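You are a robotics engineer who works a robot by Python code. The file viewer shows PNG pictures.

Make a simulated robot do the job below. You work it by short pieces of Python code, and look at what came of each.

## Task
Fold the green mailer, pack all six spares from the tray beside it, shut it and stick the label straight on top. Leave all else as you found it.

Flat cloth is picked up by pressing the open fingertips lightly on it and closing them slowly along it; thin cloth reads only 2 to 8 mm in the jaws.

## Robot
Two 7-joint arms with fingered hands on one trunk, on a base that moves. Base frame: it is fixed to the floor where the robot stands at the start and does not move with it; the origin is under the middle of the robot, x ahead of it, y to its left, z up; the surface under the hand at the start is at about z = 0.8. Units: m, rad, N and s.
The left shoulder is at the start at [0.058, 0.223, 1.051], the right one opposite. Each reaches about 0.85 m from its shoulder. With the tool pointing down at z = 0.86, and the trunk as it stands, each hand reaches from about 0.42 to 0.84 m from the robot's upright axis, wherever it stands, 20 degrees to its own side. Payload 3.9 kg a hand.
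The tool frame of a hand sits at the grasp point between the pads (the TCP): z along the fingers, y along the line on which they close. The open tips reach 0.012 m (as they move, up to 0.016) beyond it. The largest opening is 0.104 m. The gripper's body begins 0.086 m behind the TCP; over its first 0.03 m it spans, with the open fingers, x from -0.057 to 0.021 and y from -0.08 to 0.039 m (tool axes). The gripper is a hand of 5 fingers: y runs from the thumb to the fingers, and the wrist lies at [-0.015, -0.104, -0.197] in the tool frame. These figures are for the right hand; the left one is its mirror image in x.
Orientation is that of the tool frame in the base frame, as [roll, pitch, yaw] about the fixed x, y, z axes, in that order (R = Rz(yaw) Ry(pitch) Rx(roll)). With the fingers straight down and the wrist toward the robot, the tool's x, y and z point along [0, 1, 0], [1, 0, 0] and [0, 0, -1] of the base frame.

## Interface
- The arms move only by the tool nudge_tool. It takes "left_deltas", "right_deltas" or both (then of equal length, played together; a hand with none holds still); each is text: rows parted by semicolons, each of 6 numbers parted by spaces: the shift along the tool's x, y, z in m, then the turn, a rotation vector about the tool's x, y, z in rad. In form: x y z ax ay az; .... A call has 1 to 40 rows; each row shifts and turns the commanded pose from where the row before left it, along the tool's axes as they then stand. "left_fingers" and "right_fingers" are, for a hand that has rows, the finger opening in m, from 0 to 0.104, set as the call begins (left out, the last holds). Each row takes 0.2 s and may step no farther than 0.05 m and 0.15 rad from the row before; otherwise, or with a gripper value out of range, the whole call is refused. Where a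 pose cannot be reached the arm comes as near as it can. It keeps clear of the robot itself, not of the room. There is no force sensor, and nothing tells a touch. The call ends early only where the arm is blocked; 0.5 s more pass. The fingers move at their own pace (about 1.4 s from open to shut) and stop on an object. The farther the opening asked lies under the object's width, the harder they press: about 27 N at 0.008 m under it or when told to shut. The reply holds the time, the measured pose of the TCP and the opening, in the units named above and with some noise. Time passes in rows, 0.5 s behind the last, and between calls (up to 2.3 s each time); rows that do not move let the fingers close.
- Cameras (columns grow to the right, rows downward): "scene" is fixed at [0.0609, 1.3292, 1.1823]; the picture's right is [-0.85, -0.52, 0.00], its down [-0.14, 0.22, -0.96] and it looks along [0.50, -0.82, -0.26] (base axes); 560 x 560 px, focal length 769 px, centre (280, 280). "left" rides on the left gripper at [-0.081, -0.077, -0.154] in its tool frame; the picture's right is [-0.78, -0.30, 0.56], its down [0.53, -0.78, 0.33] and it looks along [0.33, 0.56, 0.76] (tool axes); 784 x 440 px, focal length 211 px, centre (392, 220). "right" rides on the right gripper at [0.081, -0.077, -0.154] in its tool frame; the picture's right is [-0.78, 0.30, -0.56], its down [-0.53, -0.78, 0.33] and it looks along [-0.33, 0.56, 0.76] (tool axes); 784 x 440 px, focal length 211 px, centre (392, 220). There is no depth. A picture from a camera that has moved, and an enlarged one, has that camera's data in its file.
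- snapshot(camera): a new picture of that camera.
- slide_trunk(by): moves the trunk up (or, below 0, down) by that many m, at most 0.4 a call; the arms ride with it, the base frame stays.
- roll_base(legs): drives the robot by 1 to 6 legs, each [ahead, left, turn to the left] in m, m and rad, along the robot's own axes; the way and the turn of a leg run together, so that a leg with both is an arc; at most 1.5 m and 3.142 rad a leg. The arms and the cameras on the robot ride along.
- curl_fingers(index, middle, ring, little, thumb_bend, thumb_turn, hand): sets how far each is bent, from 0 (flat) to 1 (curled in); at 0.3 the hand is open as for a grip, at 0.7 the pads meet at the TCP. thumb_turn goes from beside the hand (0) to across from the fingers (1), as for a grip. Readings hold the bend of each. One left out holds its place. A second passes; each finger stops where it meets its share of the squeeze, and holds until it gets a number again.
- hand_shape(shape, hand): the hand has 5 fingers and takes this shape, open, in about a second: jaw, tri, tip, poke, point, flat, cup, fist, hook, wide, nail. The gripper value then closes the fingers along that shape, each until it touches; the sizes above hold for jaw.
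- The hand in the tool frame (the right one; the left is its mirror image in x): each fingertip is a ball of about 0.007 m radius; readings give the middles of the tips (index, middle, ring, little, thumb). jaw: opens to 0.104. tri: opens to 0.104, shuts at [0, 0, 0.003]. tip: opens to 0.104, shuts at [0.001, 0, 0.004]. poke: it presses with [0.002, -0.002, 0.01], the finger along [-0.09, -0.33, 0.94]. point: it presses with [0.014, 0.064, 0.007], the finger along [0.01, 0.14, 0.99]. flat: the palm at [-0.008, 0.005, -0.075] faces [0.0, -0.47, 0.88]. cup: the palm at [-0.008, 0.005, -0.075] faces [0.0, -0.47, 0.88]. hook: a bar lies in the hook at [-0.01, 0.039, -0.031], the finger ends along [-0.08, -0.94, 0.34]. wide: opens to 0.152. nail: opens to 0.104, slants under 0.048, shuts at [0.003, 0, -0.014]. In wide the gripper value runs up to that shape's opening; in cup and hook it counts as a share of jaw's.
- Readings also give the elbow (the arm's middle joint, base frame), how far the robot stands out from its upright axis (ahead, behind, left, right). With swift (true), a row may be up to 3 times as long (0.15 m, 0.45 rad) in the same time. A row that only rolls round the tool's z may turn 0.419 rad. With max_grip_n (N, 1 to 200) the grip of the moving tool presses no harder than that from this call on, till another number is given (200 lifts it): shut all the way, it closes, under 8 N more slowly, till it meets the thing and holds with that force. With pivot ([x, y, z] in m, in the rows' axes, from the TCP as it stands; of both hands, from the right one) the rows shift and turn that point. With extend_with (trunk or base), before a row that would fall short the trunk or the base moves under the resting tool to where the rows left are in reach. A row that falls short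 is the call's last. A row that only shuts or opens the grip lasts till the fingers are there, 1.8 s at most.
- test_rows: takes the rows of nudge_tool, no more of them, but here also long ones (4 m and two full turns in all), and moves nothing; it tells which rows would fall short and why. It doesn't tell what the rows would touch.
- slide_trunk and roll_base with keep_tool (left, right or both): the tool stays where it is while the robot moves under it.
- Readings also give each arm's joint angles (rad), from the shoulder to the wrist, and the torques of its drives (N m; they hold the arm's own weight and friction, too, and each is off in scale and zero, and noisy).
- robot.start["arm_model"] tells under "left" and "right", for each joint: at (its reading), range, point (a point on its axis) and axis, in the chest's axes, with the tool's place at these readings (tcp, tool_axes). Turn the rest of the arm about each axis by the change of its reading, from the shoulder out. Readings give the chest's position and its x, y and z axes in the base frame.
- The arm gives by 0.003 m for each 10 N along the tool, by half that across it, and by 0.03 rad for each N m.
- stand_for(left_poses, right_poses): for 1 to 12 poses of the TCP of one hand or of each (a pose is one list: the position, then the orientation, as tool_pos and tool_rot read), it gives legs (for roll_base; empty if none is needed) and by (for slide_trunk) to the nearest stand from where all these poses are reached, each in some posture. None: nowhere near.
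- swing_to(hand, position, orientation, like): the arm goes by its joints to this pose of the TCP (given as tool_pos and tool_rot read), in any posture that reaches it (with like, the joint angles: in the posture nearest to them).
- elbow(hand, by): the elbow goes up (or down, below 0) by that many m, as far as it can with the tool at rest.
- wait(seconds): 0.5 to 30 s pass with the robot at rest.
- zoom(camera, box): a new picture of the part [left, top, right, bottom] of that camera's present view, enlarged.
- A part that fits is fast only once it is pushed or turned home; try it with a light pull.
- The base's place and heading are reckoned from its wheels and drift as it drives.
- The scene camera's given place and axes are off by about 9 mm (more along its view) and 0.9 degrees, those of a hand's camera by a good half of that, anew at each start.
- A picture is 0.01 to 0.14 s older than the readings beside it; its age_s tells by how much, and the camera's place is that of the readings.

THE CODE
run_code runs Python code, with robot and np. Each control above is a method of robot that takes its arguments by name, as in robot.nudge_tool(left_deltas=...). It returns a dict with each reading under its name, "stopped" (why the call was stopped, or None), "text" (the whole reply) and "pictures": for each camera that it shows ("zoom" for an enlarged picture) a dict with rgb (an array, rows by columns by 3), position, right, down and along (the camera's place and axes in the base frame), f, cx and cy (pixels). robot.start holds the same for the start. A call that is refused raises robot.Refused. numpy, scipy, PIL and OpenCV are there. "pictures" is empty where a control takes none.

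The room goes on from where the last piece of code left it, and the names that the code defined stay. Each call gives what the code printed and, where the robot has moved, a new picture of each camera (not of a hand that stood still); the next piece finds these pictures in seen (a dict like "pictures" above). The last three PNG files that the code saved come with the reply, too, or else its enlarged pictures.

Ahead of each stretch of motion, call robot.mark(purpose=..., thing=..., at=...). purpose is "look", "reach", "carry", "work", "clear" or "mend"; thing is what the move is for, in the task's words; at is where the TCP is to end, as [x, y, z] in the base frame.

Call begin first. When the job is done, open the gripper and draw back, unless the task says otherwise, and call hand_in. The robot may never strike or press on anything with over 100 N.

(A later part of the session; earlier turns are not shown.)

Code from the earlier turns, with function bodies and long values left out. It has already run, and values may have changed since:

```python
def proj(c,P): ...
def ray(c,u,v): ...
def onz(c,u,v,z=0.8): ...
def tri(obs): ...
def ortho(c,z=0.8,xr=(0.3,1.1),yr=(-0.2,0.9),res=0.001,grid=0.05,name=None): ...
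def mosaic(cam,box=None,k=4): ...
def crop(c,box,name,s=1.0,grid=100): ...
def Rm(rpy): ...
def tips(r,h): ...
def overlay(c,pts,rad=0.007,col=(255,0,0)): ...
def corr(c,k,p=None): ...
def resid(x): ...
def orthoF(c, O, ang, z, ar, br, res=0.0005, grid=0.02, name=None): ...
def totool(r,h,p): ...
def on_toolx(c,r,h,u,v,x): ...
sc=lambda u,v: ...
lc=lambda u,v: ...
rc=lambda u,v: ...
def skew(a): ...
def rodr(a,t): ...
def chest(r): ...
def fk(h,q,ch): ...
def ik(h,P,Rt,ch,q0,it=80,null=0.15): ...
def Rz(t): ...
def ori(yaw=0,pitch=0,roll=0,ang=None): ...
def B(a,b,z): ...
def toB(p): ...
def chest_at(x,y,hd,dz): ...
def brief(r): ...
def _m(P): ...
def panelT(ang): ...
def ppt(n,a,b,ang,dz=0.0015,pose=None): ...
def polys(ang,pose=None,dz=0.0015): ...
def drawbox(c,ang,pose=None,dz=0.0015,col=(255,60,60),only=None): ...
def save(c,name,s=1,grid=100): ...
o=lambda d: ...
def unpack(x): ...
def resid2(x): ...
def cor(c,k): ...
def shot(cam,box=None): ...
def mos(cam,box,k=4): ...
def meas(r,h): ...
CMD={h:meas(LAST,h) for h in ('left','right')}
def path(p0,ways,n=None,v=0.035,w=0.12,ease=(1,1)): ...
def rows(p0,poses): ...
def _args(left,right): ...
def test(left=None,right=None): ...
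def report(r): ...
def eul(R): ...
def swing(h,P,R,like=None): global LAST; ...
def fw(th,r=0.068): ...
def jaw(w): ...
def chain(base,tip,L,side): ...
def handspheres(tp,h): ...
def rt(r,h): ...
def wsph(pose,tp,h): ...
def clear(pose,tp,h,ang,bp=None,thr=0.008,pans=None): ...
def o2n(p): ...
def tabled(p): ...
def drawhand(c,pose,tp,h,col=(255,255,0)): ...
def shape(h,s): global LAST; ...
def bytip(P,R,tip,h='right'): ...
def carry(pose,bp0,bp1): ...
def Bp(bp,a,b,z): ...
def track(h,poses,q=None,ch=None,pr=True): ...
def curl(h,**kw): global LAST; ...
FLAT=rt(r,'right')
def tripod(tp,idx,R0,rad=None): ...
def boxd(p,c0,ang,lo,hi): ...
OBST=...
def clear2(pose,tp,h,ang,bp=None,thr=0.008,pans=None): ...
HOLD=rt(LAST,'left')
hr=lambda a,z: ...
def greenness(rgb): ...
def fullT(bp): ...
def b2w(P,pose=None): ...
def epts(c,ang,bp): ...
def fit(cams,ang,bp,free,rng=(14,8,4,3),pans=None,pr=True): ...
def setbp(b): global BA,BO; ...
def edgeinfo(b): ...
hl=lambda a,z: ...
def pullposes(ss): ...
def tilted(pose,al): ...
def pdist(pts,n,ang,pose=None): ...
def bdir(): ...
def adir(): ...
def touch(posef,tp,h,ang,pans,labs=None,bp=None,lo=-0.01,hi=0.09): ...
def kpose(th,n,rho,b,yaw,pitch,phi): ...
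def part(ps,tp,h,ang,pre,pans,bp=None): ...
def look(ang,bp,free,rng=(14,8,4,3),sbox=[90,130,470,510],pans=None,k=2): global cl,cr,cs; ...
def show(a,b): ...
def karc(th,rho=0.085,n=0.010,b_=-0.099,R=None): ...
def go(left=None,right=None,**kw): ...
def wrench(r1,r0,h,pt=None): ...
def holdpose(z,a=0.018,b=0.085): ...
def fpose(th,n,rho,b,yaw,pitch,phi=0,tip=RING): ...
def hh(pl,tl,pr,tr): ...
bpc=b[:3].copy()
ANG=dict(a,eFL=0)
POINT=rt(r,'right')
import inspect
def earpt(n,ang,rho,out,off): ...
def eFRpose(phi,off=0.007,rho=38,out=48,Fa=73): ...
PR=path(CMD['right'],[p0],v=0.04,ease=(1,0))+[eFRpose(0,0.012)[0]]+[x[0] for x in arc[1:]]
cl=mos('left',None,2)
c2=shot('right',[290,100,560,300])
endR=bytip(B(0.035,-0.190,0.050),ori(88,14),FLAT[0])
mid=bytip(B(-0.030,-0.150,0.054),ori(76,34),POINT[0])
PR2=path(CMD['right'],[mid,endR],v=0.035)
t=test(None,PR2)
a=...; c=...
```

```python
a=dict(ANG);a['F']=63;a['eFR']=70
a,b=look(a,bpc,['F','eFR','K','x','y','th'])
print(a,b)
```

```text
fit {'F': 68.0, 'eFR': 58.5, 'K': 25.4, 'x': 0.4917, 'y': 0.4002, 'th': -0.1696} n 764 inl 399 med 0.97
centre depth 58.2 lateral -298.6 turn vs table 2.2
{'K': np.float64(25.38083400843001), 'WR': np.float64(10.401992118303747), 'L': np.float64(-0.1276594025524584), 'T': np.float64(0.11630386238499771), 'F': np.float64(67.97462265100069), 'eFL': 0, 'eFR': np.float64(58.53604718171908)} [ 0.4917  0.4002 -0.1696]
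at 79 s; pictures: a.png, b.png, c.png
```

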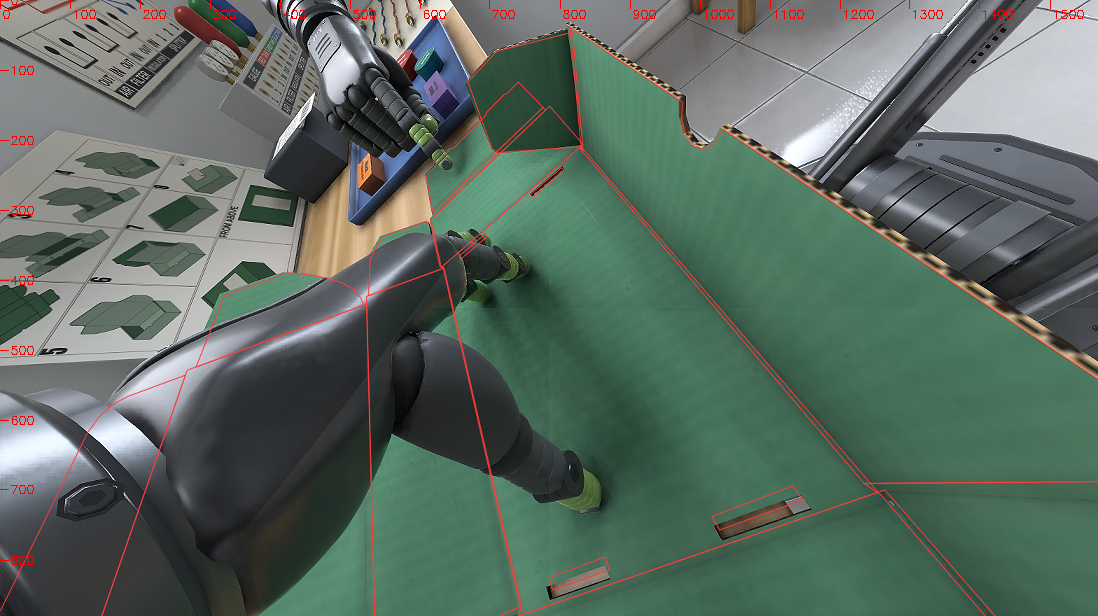

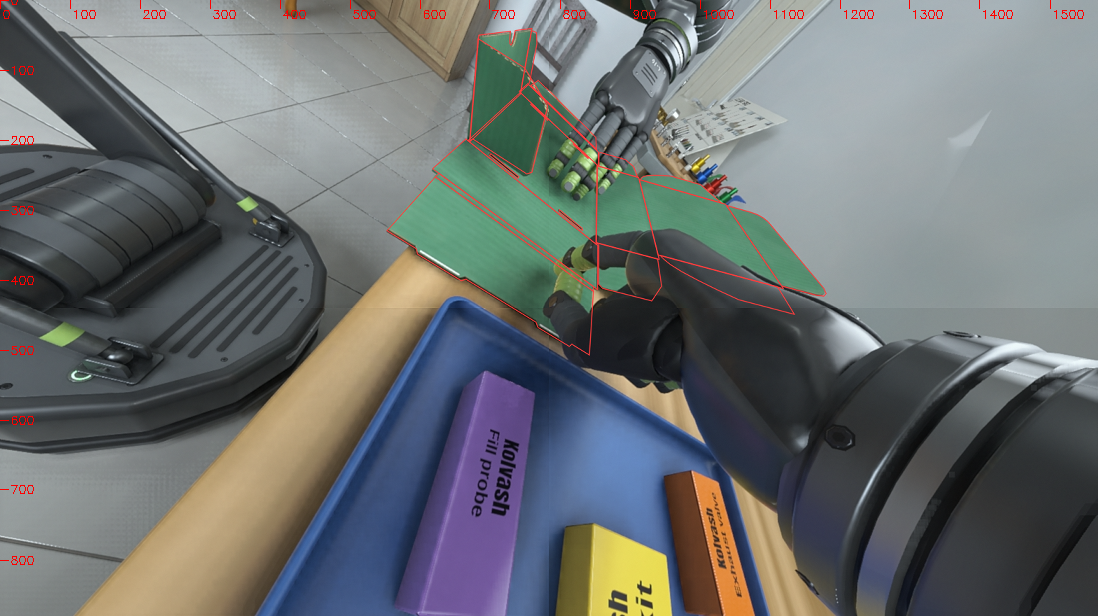

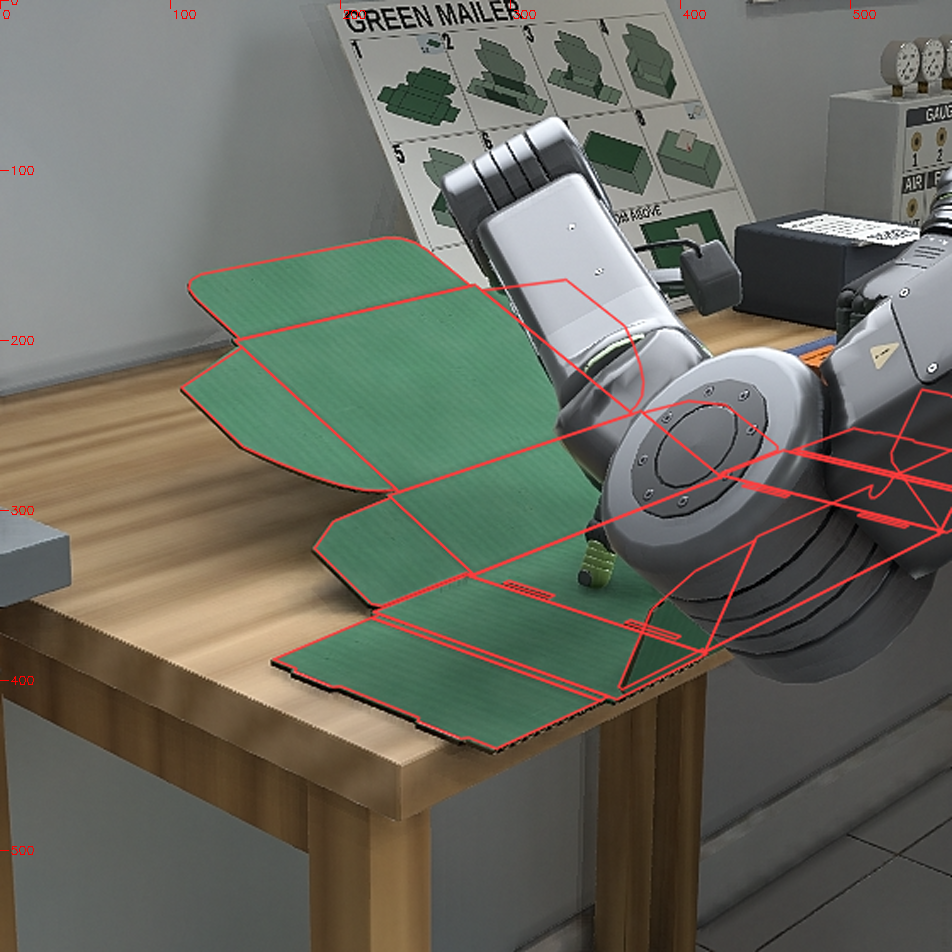

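```python
ANG.update(F=68.0,eFR=58.5,K=25.4)
print(OBST)
def eKpose(phi,rho,out,off,yaw,pitch,roll):
    a=dict(ANG);a['eKR']=phi
    return bytip(earpt('eKR',a,rho,out,off),ori(yaw,pitch,roll),FLAT[0]),a
def pushed(ps,tp,h,ang,n,start,step=1.0,mx=175):
    a=dict(ang);p,rad,l=wsph(ps,tp,h)
    for x in np.arange(start,mx,step):
        a[n]=x;d,s=pdist(p,n,a);d=d-rad
        if d.min()>0: return x,l[d.argmin()],s[d.argmin()]
    return None
KEY=[(0,51,86,0.011,92,12,-6),(0,51,68,0.011,92,12,-6),(15,50,64,0.009,92,12,-7),(35,48,60,0.008,91,12,-8),(60,45,56,0.007,90,12,-10),(90,42,52,0.007,88,12,-14),(115,40,52,0.007,86,10,-18),(138,40,54,0.007,84,6,-22)]
last=0;q=None
for k in KEY:
    ps,a=eKpose(*k);pu=pushed(ps,FLAT,'right',ANG,'eKR',last);last=pu[0];a['eKR']=last
    print(k[0],(toB(ps[0]+ps[1]@FLAT[0])*1000).round(0),pu,clear2(ps,FLAT,'right',a,thr=0.012),hh(CMD['left'],HOLD,ps,FLAT))
    q=track('right',[ps]*3,q)
```

```text
{'tray': (array([0.4128, 0.1226, 0.8   ]), np.float64(-0.1832595714594046), [0, -0.33, 0], [0.23, 0, 0.018]), 'spares': (array([0.4128, 0.1226, 0.8   ]), np.float64(-0.1832595714594046), [0.02, -0.3, 0], [0.21, -0.03, 0.04]), 'ntable': (array([0.7178, 0.6685, 0.8   ]), np.float64(-0.2071403995019341), [0, 0, 0.0], [0.4, 0.8, 0.052]), 'nitems': (array([0.7178, 0.6685, 0.8   ]), np.float64(-0.2071403995019341), [0.03, 0.02, 0.0], [0.4, 0.8, 0.15]), 'board': (array([0.8119, 0.1461, 0.8   ]), np.float64(-0.1832595714594046), [0, -0.42, 0], [0.25, 0, 0.06]), 'board2': (array([0.8119, 0.1461, 0.8   ]), np.float64(-0.1832595714594046), [0.03, -0.42, 0], [0.25, 0, 0.3]), 'disp': (array([ 0.6189, -0.1062,  0.8   ]), np.float64(-0.2071403995019341), [0, -0.14, 0], [0.15, 0, 0.09])}
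0 [ 128. -202.   12.] (np.float64(0.0), np.str_('index3'), np.float64(-1.0)) ['eKR:index3- 10.0', 'table:middle3 3.6', 'tray:thumb2 5.6', 'spares:thumb1 -12.3'] middle3-index3 144
right ik err 0.0000 margin 0.80 q [ 1.17  0.75 -1.39  0.84 -0.82  1.16  1.36] elbow [ 0.27 -0.04  1.04] wrist [ 0.56 -0.05  0.94]
0 [ 128. -184.   12.] (np.float64(1.0), np.str_('index3'), np.float64(-1.0)) ['eKR:index3- 0.7', 'table:middle3 3.6', 'tray:thumb1 7.4', 'spares:thumb1 -9.3'] middle3-index3 131
right ik err 0.0000 margin 0.84 q [ 1.16  0.73 -1.36  0.87 -0.85  1.13  1.4 ] elbow [ 0.27 -0.03  1.04] wrist [ 0.56 -0.03  0.94]
15 [ 119. -180.   28.] (np.float64(17.0), np.str_('index3'), np.float64(-1.0)) ['eKR:index3- 1.1', 'spares:thumb1 7.7'] middle3-index3 124
right ik err 0.0000 margin 0.92 q [ 1.16  0.8  -1.34  1.01 -0.89  1.09  1.47] elbow [ 0.26 -0.05  1.04] wrist [ 0.55 -0.03  0.96]
35 [ 108. -170.   46.] (np.float64(35.0), np.str_('index3'), np.float64(-1.0)) ['eKR:index3- 0.2'] middle2-index3 113
right ik err 0.0000 margin 0.99 q [ 1.16  0.87 -1.33  1.18 -0.93  1.01  1.57] elbow [ 0.25 -0.06  1.05] wrist [ 0.54 -0.01  0.98]
60 [  98. -151.   60.] (np.float64(35.0), np.str_('index2'), np.float64(1.0)) ['eKR:index2+ 4.6'] middle2-index3 96
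right ik err 0.0000 margin 1.10 q [ 1.16  0.92 -1.33  1.34 -0.99  0.91  1.68] elbow [ 0.23 -0.08  1.05] wrist [0.52 0.01 0.99]
90 [  92. -124.   66.] (np.float64(35.0), np.str_('thumb3'), np.float64(1.0)) [] middle2-index3 77
right ik err 0.0000 margin 1.01 q [ 1.16  0.95 -1.36  1.5  -1.1   0.74  1.82] elbow [ 0.23 -0.08  1.06] wrist [0.5  0.04 1.  ]
115 [  91. -101.   64.] (np.float64(35.0), np.str_('thumb2'), np.float64(1.0)) [] ring1-index3 61
right ik err 0.0000 margin 0.89 q [ 1.2   0.95 -1.43  1.62 -1.31  0.61  2.03] elbow [ 0.23 -0.08  1.06] wrist [0.48 0.07 1.  ]
138 [ 94. -81.  57.] (np.float64(35.0), np.str_('thumb2'), np.float64(1.0)) [] little2-index3 46
right ik err 0.0000 margin 0.65 q [ 1.22  0.92 -1.46  1.7  -1.65  0.57  2.35] elbow [ 0.24 -0.08  1.06] wrist [0.47 0.11 1.01]
at 79 s; pictures: none, as the robot has not moved
```

```python
R1=mos('right',None,3)
L1=shot('left',[230,0,370,165])
print(R1['rgb'].shape,L1['rgb'].shape,L1['f'])
crop(R1,[700,900,1750,1320],'a.png',1.4,100)
L1=mos('left',[230,0,370,165],2);print(L1['rgb'].shape)
save(L1,'b.png',1,100)
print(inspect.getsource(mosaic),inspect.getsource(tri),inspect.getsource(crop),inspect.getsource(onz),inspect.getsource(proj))
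```

```text
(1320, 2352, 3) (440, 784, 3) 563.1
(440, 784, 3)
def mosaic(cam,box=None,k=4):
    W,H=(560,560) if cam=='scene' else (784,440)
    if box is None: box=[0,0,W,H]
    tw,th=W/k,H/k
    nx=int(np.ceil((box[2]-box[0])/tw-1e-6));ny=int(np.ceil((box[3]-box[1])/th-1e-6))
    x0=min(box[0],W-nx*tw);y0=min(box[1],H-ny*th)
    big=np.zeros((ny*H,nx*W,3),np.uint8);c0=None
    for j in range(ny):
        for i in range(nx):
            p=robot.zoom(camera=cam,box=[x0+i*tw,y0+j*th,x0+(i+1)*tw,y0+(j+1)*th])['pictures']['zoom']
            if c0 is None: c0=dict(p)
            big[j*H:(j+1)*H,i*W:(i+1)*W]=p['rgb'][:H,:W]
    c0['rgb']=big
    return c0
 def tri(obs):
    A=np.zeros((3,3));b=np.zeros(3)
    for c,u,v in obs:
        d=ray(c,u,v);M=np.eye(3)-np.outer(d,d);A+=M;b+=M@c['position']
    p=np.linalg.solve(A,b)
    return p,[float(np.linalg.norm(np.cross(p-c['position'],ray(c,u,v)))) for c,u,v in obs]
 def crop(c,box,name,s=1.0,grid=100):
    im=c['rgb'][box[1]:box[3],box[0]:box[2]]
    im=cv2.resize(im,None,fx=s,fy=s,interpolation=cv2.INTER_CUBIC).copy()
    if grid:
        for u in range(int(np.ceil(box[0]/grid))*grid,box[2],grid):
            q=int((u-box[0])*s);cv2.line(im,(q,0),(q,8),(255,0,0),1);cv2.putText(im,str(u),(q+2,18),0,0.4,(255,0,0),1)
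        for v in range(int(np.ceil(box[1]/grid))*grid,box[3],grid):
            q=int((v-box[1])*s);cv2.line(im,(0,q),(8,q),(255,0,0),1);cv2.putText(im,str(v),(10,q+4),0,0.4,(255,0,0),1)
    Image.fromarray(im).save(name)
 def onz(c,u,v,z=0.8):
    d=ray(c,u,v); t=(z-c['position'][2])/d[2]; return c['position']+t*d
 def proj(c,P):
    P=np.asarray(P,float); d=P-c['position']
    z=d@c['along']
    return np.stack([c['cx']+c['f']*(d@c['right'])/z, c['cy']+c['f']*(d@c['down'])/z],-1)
at 79 s; pictures: a.png, b.png
```

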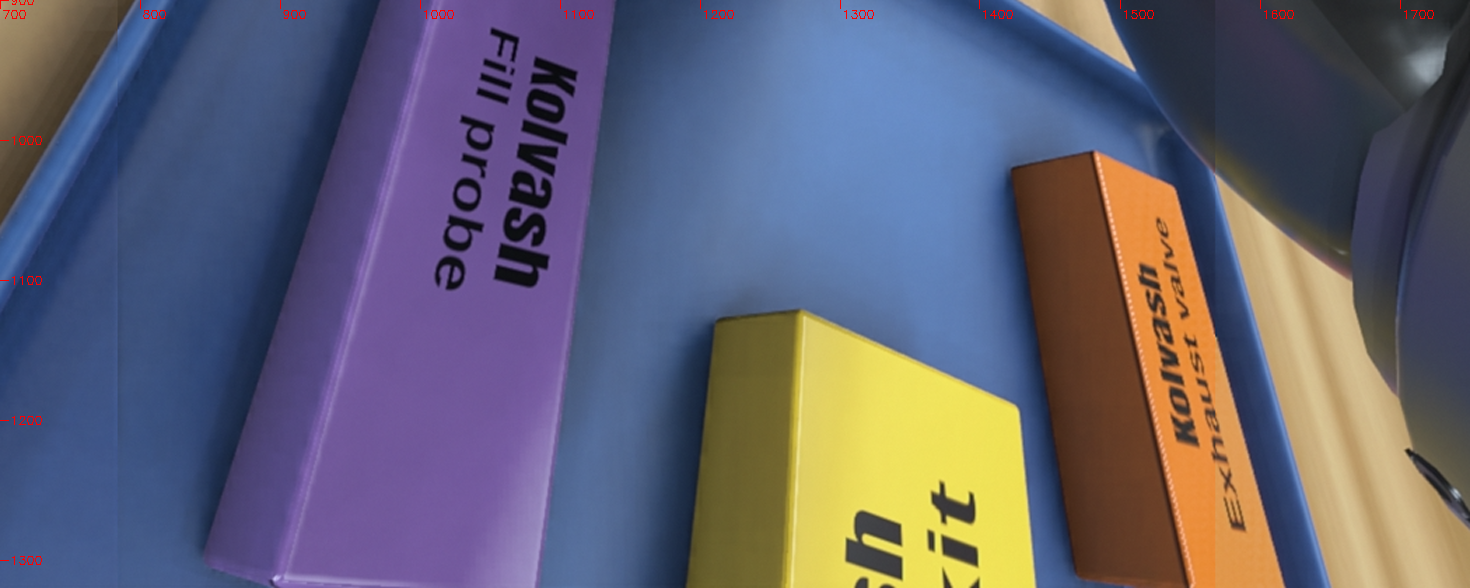

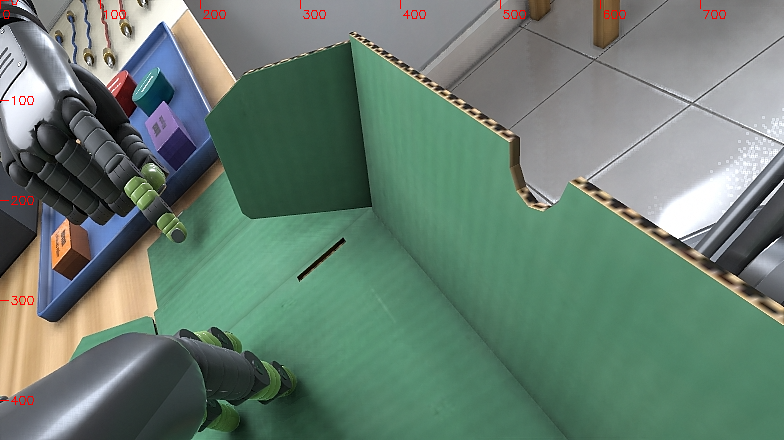

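```python
crop(R1,[700,560,1750,1320],'a.png',1.3,100)
def vert(c,bot,top,z0=0.803):
    p=onz(c,*bot,z0);d=ray(c,*top);t=((p-c['position'])[:2]@d[:2])/(d[:2]@d[:2]);return p,(c['position']+t*d)
for n,bot,top in (('orange',(1423,1020),(1482,1008)),('yellow',(1211,1128),(1273,1121)),('purple',(845,1298),(894,1314))):
    p,t=vert(R1,bot,top);print(n,(toB(p)*1000).round(1),(toB(t)*1000).round(1))
L2=shot('left',[236,70,310,150]);save(L2,'b.png',1.5,50)
```

```text
orange [ 138.3 -324.5    3. ] [ 138.3 -324.4   22.2]
yellow [  61.3 -365.9    3. ] [  61.3 -365.8   20.9]
purple [   0.4 -396.8    3. ] [   0.4 -396.8   22.2]
at 79 s; pictures: a.png, b.png
```

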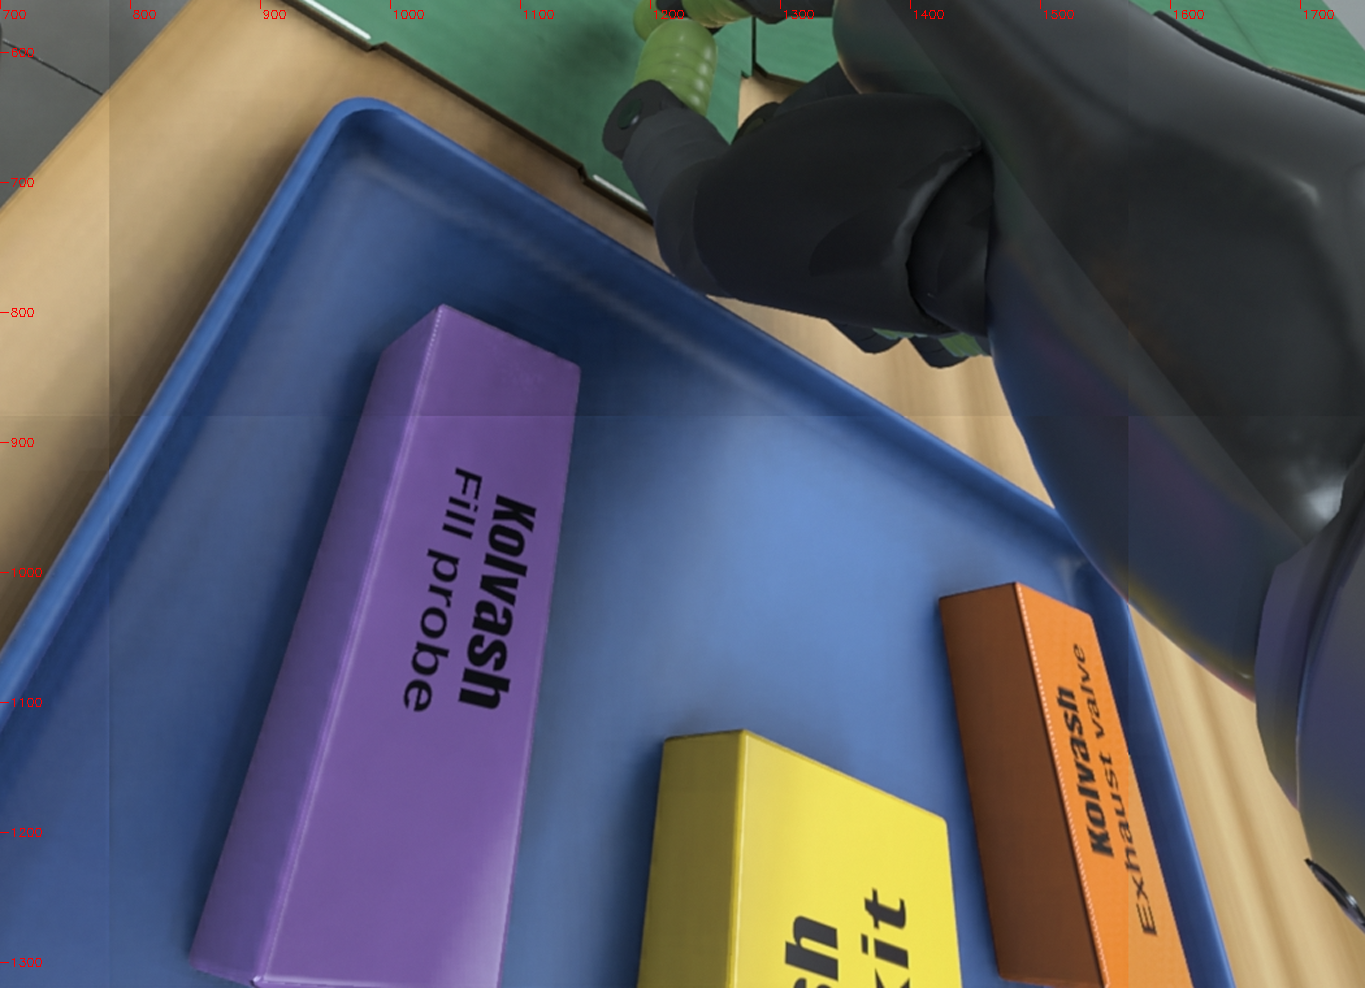

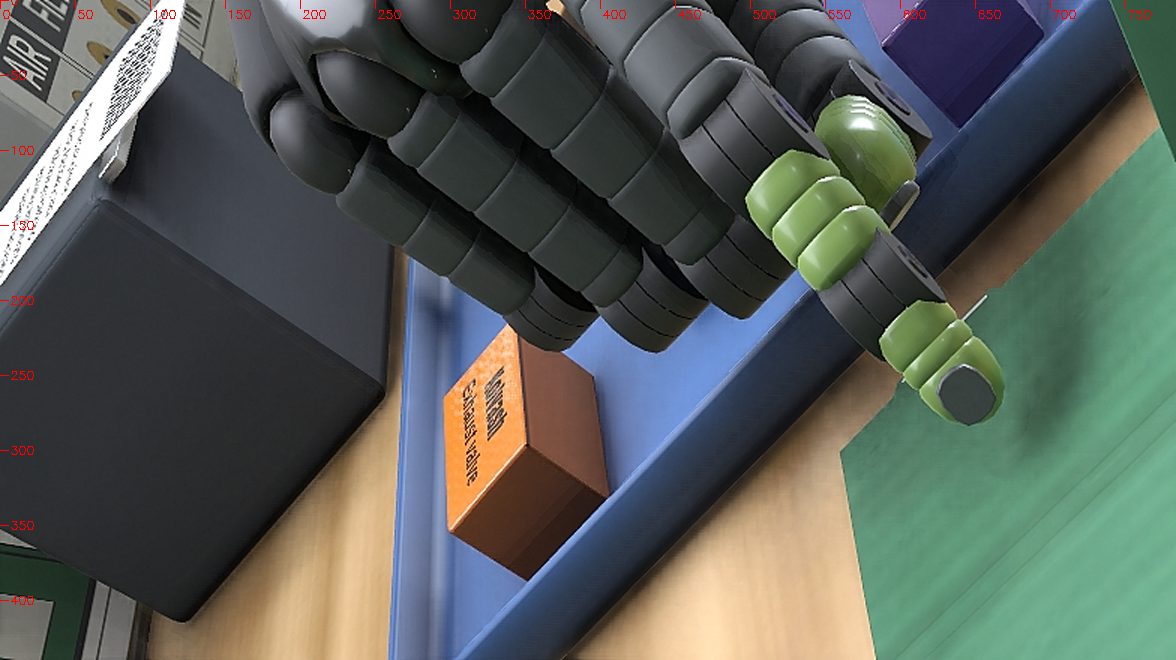

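```python
for n,o in (('orange top fl',[(R1,1482,1008),(L2,527/1.5,445/1.5)]),('orange top bl',[(R1,1539,1034),(L2,448/1.5,532/1.5)]),('orange bot fl',[(R1,1423,1020),(L2,611/1.5,496/1.5)]),('orange bot fr',[(R1,1469,1310),(L2,594/1.5,377/1.5)]),('purple top bl',[(R1,1146,843),(L2,884/1.5,45/1.5)])):
    p,e=tri(o);print(n,(toB(p)*1000).round(1),np.round(e,4))
for n,z,uv in (('purple',0.823,[(1040,794),(1146,843),(894,1314)]),('yellow',0.822,[(1273,1121),(1428,1192)]),('orange',0.823,[(1482,1008),(1539,1034),(1551,1318)])):
    print(n,[(toB(onz(R1,*x,z))*1000).round(1).tolist() for x in uv])
```

```text
orange top fl [ 135.7 -325.6   24.5] [0.0007 0.0007]
orange top bl [ 163.2 -324.6   24.7] [0.001 0.001]
orange bot fl [ 134.5 -326.1    6.4] [0.0006 0.0006]
orange bot fr [ 137.6 -384.2    5.5] [0.0006 0.0006]
purple top bl [  21.5 -327.7   25. ] [0.0002 0.0002]
purple [[-2.7, -327.5, 23.0], [22.4, -326.5, 23.0], [0.1, -396.8, 23.0]]
yellow [[60.2, -366.1, 22.0], [104.1, -369.2, 22.0]]
orange [[136.9, -325.0, 23.0], [164.4, -324.0, 23.0], [139.1, -383.8, 23.0]]
at 79 s; pictures: none, as the robot has not moved
```

```python
o=OBST['spares'];OBST['spares']=(o[0],o[1],[0.02,-0.3,0],[0.21,-0.034,0.028])
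pre=bytip(B(0.112,-0.215,0.072),ori(90,9,-3),FLAT[0])
P1=path(CMD['right'],[pre],v=0.04)
for ps in P1: print(clear2(ps,POINT,'right',ANG,thr=0.012),end=' ')
print('TCP',toB(pre[0]).round(3),clear2(pre,FLAT,'right',ANG,thr=0.02),clear2(pre,jaw(0.0),'right',ANG,thr=0.02))
KEY=[(0,51,88,0.0125,92,9,-4),(0,51,70,0.0125,92,9,-4),(12,50,65,0.010,92,10,-6),(35,48,60,0.008,91,11,-8),(60,45,56,0.007,90,12,-10),(90,42,52,0.007,88,12,-14),(115,40,52,0.007,86,10,-18),(140,40,54,0.007,84,6,-22)]
KP=[eKpose(*k)[0] for k in KEY]
last=0
for ps in path(pre,KP,v=0.012,w=0.05):
    pu=pushed(ps,FLAT,'right',ANG,'eKR',last);last=pu[0];a=dict(ANG);a['eKR']=last
    print((toB(ps[0]+ps[1]@FLAT[0])*1000).round(0),pu[0],pu[1],pu[2],clear2(ps,FLAT,'right',a,thr=0.010))
```

```text
[] [] [] [] TCP [ 0.125 -0.306  0.034] [] ['tray:thumb3 3.5', 'spares:thumb3 1.7']
[ 114. -215.   63.] 0.0 middle3 1.0 []
[ 117. -214.   49.] 0.0 middle3 1.0 []
[ 121. -212.   34.] 0.0 middle3 -1.0 []
[ 124. -210.   22.] 0.0 index3 -1.0 []
[ 126. -207.   14.] 0.0 index3 -1.0 ['table:middle3 4.7', 'tray:thumb2 11.6', 'spares:thumb1 7.9']
[ 128. -204.   11.] 0.0 index3 -1.0 ['table:middle3 1.1', 'tray:thumb2 8.8', 'spares:thumb1 5.0']
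[ 129. -196.   10.] 0.0 index3 -1.0 ['eKR:index3- 7.4', 'table:middle3 0.9', 'tray:thumb1 10.7', 'spares:thumb1 6.5']
[ 128. -185.   11.] 0.0 index3 -1.0 ['eKR:index3- 0.6', 'table:middle3 1.7', 'tray:thumb1 12.0', 'spares:thumb1 9.1']
[ 121. -182.   23.] 12.0 index3 -1.0 ['eKR:index3- 1.0']
[ 116. -178.   33.] 22.0 index3 -1.0 ['eKR:index3- 1.2']
[ 110. -173.   42.] 31.0 index3 -1.0 ['eKR:index3- 0.5']
[ 105. -166.   50.] 42.0 index3 -1.0 ['eKR:index3- 0.8']
[ 101. -157.   57.] 57.0 middle3 -1.0 ['eKR:middle3- 0.1']
[  97. -147.   62.] 73.0 middle3 -1.0 ['eKR:middle3- 0.5']
[  94. -136.   64.] 88.0 middle3 -1.0 ['eKR:middle3- 0.1']
[  92. -124.   66.] 103.0 middle3 -1.0 ['eKR:middle3- 0.4']
[  91. -112.   66.] 118.0 middle3 -1.0 ['eKR:middle3- 0.8']
[  91. -100.   64.] 130.0 middle3 -1.0 ['eKR:middle3- 0.8']
[ 92. -90.  60.] 140.0 middle3 -1.0 ['eKR:middle3- 0.1']
[ 94. -83.  57.] 148.0 middle3 -1.0 ['eKR:middle3- 0.9']
[ 95. -80.  56.] 150.0 middle3 -1.0 ['eKR:middle3- 0.1']
at 79 s; pictures: none, as the robot has not moved
```

```python
pre=bytip(B(0.112,-0.215,0.080),ori(90,9,-3),FLAT[0])
P1=path(CMD['right'],[pre],v=0.04)
robot.mark(purpose='reach',thing='back right ear of the green mailer',at=[float(x) for x in KP[1][0]])
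r=go(None,P1)
r=shape('right','flat')
```

```text
t 80.6 stopped None
left B [15.  18.3  6.5] err mm [ 1.8 -4.8  8.4] rot [-0.018  0.01   0.005] w 0.1211 q [ 0.88  0.32 -0.81  1.43  1.3  -1.51 -0.94] el [0.33 0.71 0.94]
   bend [0.19, 0.02, 0.19, 0.2, 0.17, 1.0] tipsB [[6.4, -54.3, 7.6], [20.5, -87.0, 18.6], [42.2, -56.9, 8.3], [59.9, -47.9, 25.7], [19.0, 81.2, 8.6]]
right B [ 123.4 -304.8   41.4] err mm [-1.9  1.5 -0.3] rot [-0.006  0.005  0.002] w 0.0001 q [ 1.31  0.91 -1.45  1.1  -0.86  1.18  1.6 ] el [ 0.25 -0.07  1.08]
   bend [0.29, 1.0, 1.0, 1.0, 0.99, 0.87] tipsB [[110.0, -243.3, 50.5], [129.8, -320.6, 98.2], [146.3, -325.1, 101.9], [157.4, -324.8, 107.2], [103.8, -278.0, 71.7]]
EXTRA ["right joints allow a turn about the tool's z of: [0.873, -5.061]"]
right flat None [[0.0119, 0.0931, -0.0208], [-0.0099, 0.1029, -0.0162], [-0.0311, 0.0931, -0.0195], [-0.0557, 0.0676, -0.0277], [0.0406, 0.0579, -0.0466]] [0.03, 0.02, 0.05, 0.15, 0.33, 0.06] 0.0961
at 82 s; pictures: scene, right
```

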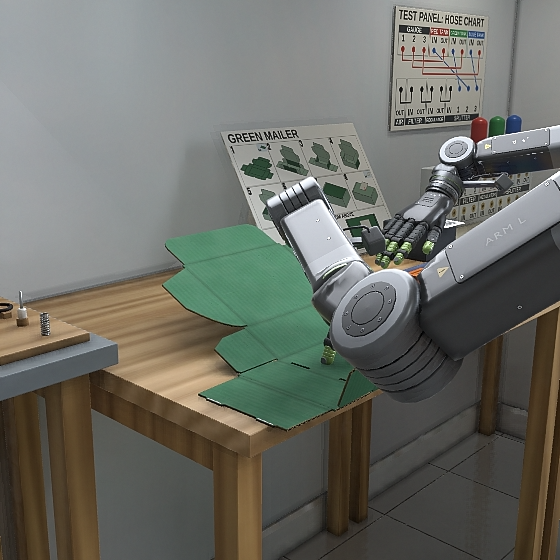

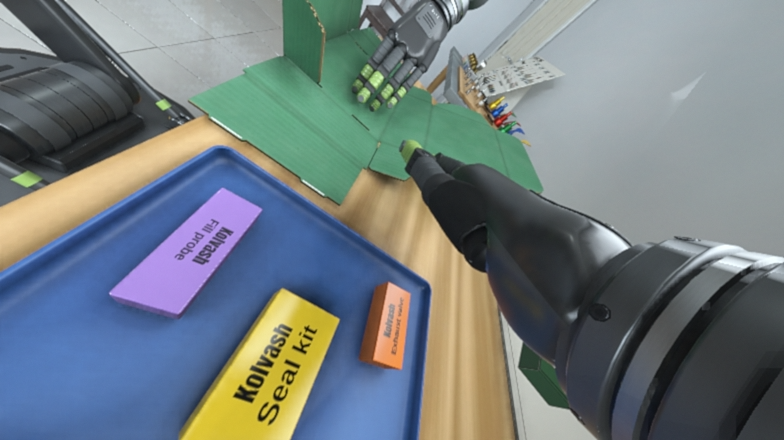

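```python
R2=mos('right',None,3)
KEY[-1]=(127,40,53,0.007,85,8,-20);KEY.pop(-2)
KP=[eKpose(*k)[0] for k in KEY]
Pa=path(CMD['right'],[bytip(B(0.124,-0.208,0.022),ori(92,9,-4),FLAT[0]),KP[0],KP[1]],v=0.018,ease=(1,1))
Pb=path(KP[1],KP[2:],v=0.018,ease=(1,1))
PR=Pa+Pb;print(len(PR))
robot.mark(purpose='work',thing='back right ear of the green mailer',at=[float(x) for x in PR[-1][0]])
t=test(None,PR)
if 'every row' in t['text']:
    r=go(None,PR)
    a=dict(ANG);a['eKR']=138
    c=shot('left',[180,60,440,280]);save(drawbox(c,a),'a.png',1.5,100)
    c=shot('right',[250,20,560,260]);save(drawbox(c,a),'b.png',1.5,100)
```

```text
16
every row is in reach
right fingertips at the last pose, as now bent (base frame): [[0.566, 0.294, 0.858], [0.59, 0.298, 0.862], [0.606, 0.282, 0.871], [0.618, 0.25, 0.884], [0.522, 0.267, 0.867]]
t 85.3 stopped None
left B [15.1 18.4  6.5] err mm [ 1.8 -4.7  8.4] rot [-0.018  0.01   0.005] w 0.1212 q [ 0.88  0.32 -0.81  1.43  1.3  -1.51 -0.94] el [0.33 0.71 0.94]
   bend [0.19, 0.02, 0.19, 0.2, 0.17, 1.0] tipsB [[6.4, -54.2, 7.6], [20.6, -86.9, 18.6], [42.3, -56.8, 8.3], [60.0, -47.8, 25.7], [19.1, 81.3, 8.6]]
right B [ 103.9 -186.    29.3] err mm [ 0.4 -1.6 -0.1] rot [-0.006  0.     0.007] w 0.0961 q [ 1.35  0.95 -1.64  1.66 -1.36  0.49  2.15] el [ 0.24 -0.08  1.09]
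   bend [0.0, 0.0, 0.01, 0.0, 0.32, 0.0] tipsB [[93.2, -92.4, 61.6], [116.3, -84.9, 67.2], [135.5, -97.8, 77.1], [149.4, -123.4, 92.1], [54.9, -128.3, 67.4]]
EXTRA ["right joints allow a turn about the tool's z of: [0.175, -4.538]"]
at 85 s; pictures: scene, right, a.png, b.png
```

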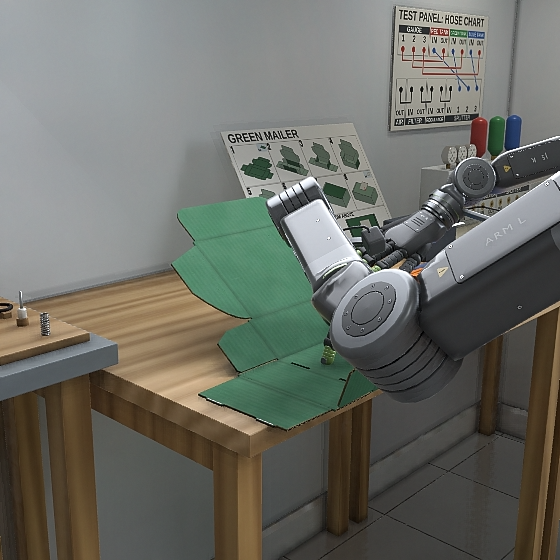

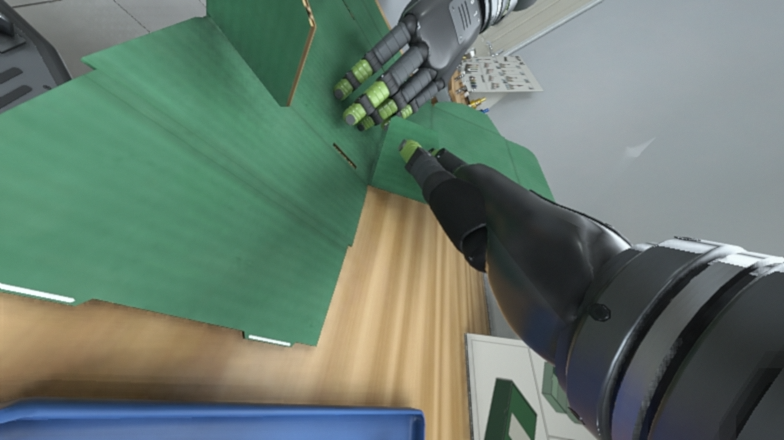

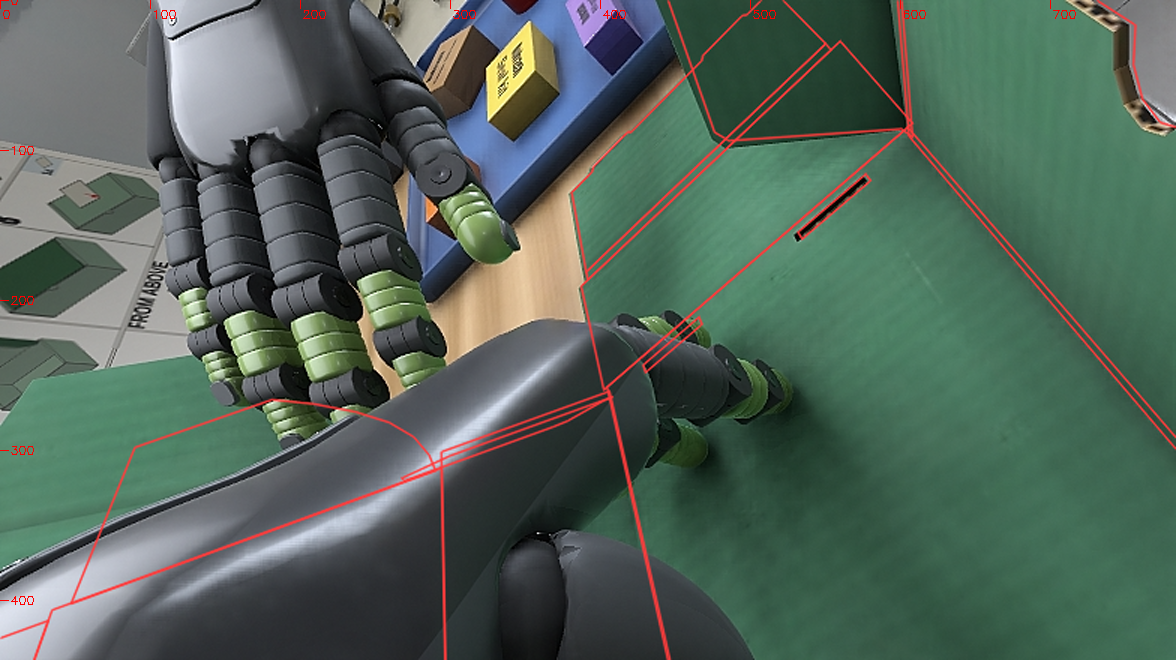

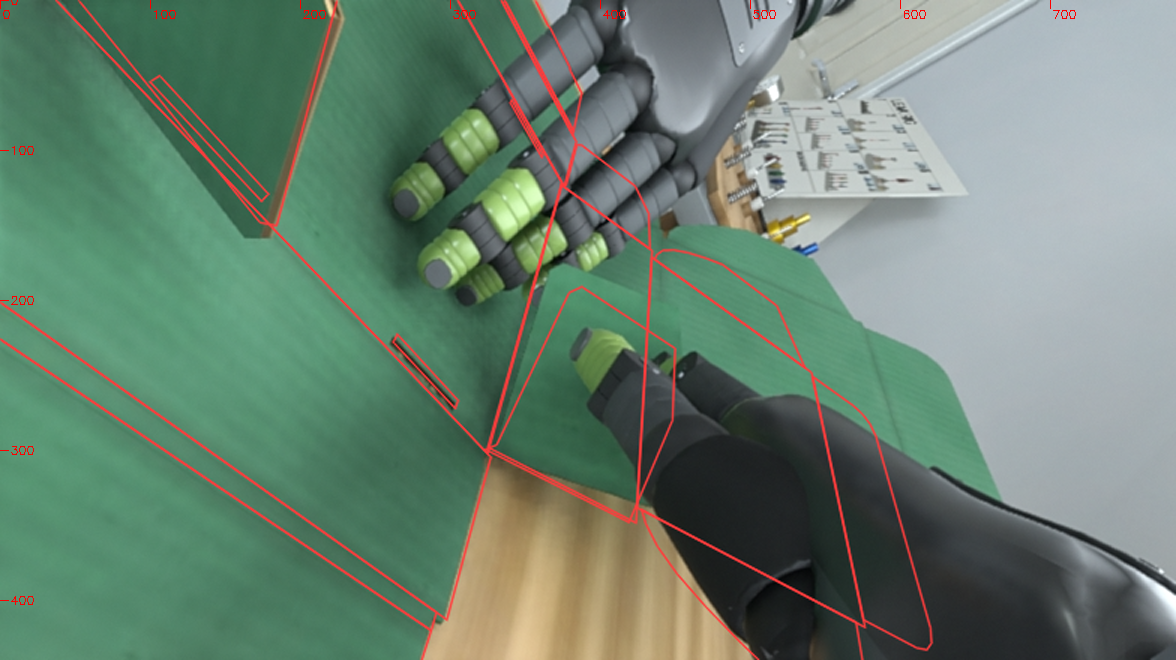

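```python
a=dict(ANG);a['K']=33;a['eKR']=145
a,b=look(a,bpc,['K','L','WR','F','eFR','x','y','th'])
for e in (135,145,155):
    a['eKR']=e;print(e,proj(c,ppt('eKR',83,-187.5,a,dz=-0.0015)).round(0)*1.5,proj(c,ppt('eKR',129,-187.5,a,dz=-0.0015)).round(0)*1.5)
```

```text
fit {'K': 37.1, 'L': 0.3, 'WR': 12.2, 'F': 70.3, 'eFR': 57.4, 'x': 0.4915, 'y': 0.4011, 'th': -0.1691} n 640 inl 425 med 0.61
centre depth 57.8 lateral -297.7 turn vs table 2.2
135 [564. 267.] [676.5 313.5]
145 [558.  277.5] [664.5 321. ]
155 [552.  292.5] [654.  334.5]
at 85 s; pictures: a.png, b.png, c.png
```

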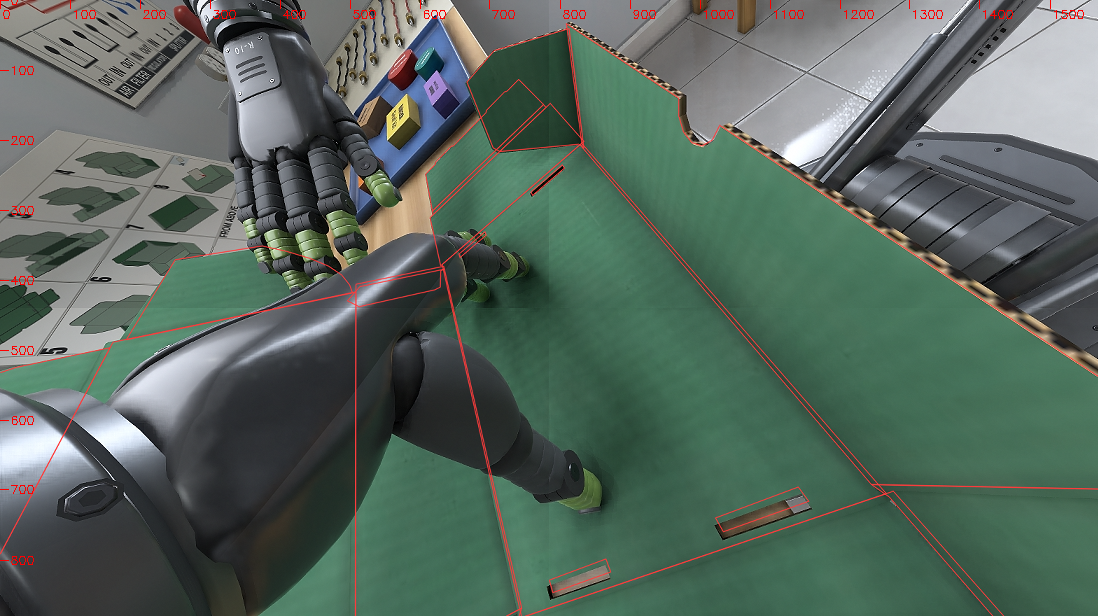

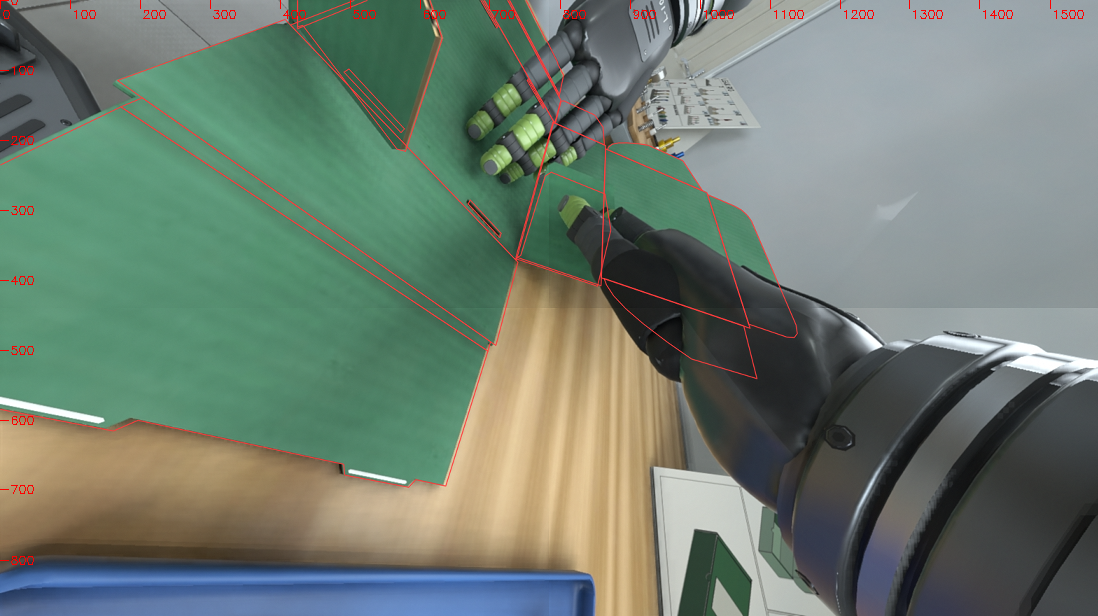

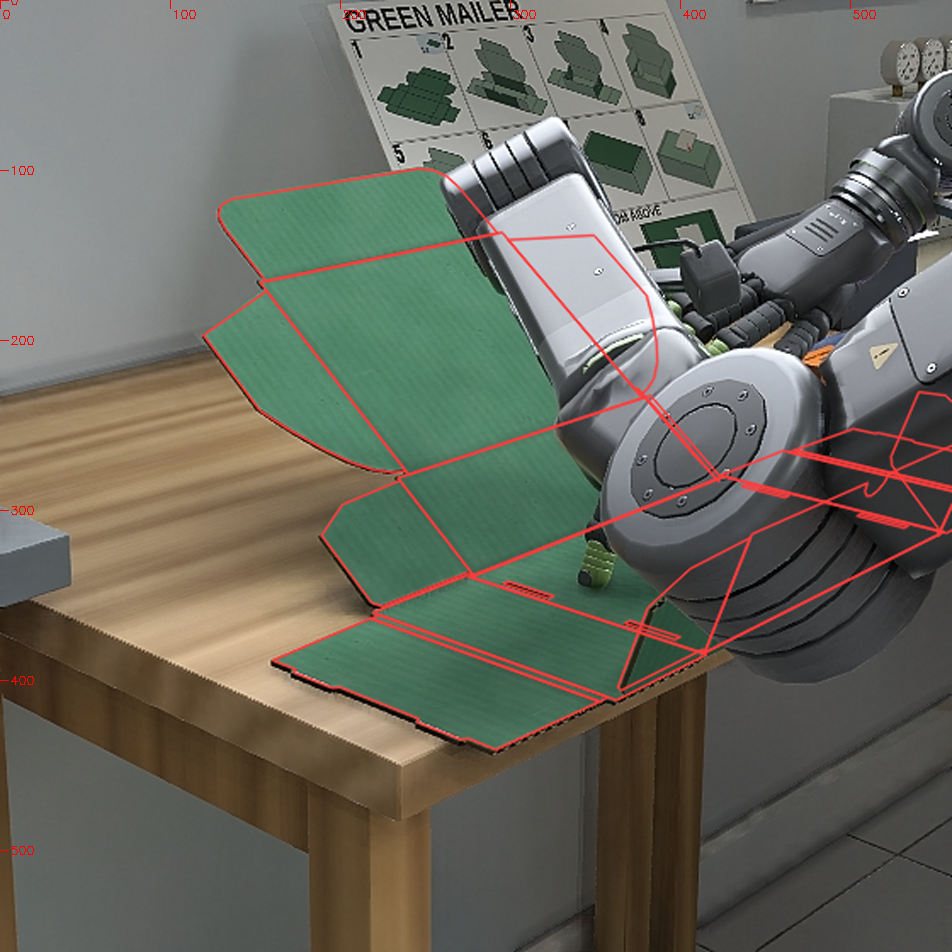

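```python
ANG.update(K=37.1,WR=12,F=70,eFR=57.5,eKR=135)
r=robot.wait(seconds=10);LAST=r
a,b=look(dict(ANG),bpc,['K','L','WR','F','eFR','x','y','th'])
print(r['right_joint torques'] if 'right_joint torques' in r else r.keys())
```

```text
fit {'K': 32.1, 'L': 0.9, 'WR': -709.1, 'F': 70.1, 'eFR': 58.0, 'x': 0.4917, 'y': 0.4011, 'th': -0.1688} n 640 inl 427 med 0.59
centre depth 58.0 lateral -297.8 turn vs table 2.2
[12.96, 1.36, 5.64, 1.66, 0.01, 0.27, -0.15]
at 95 s; pictures: scene, right, a.png, b.png, c.png
```

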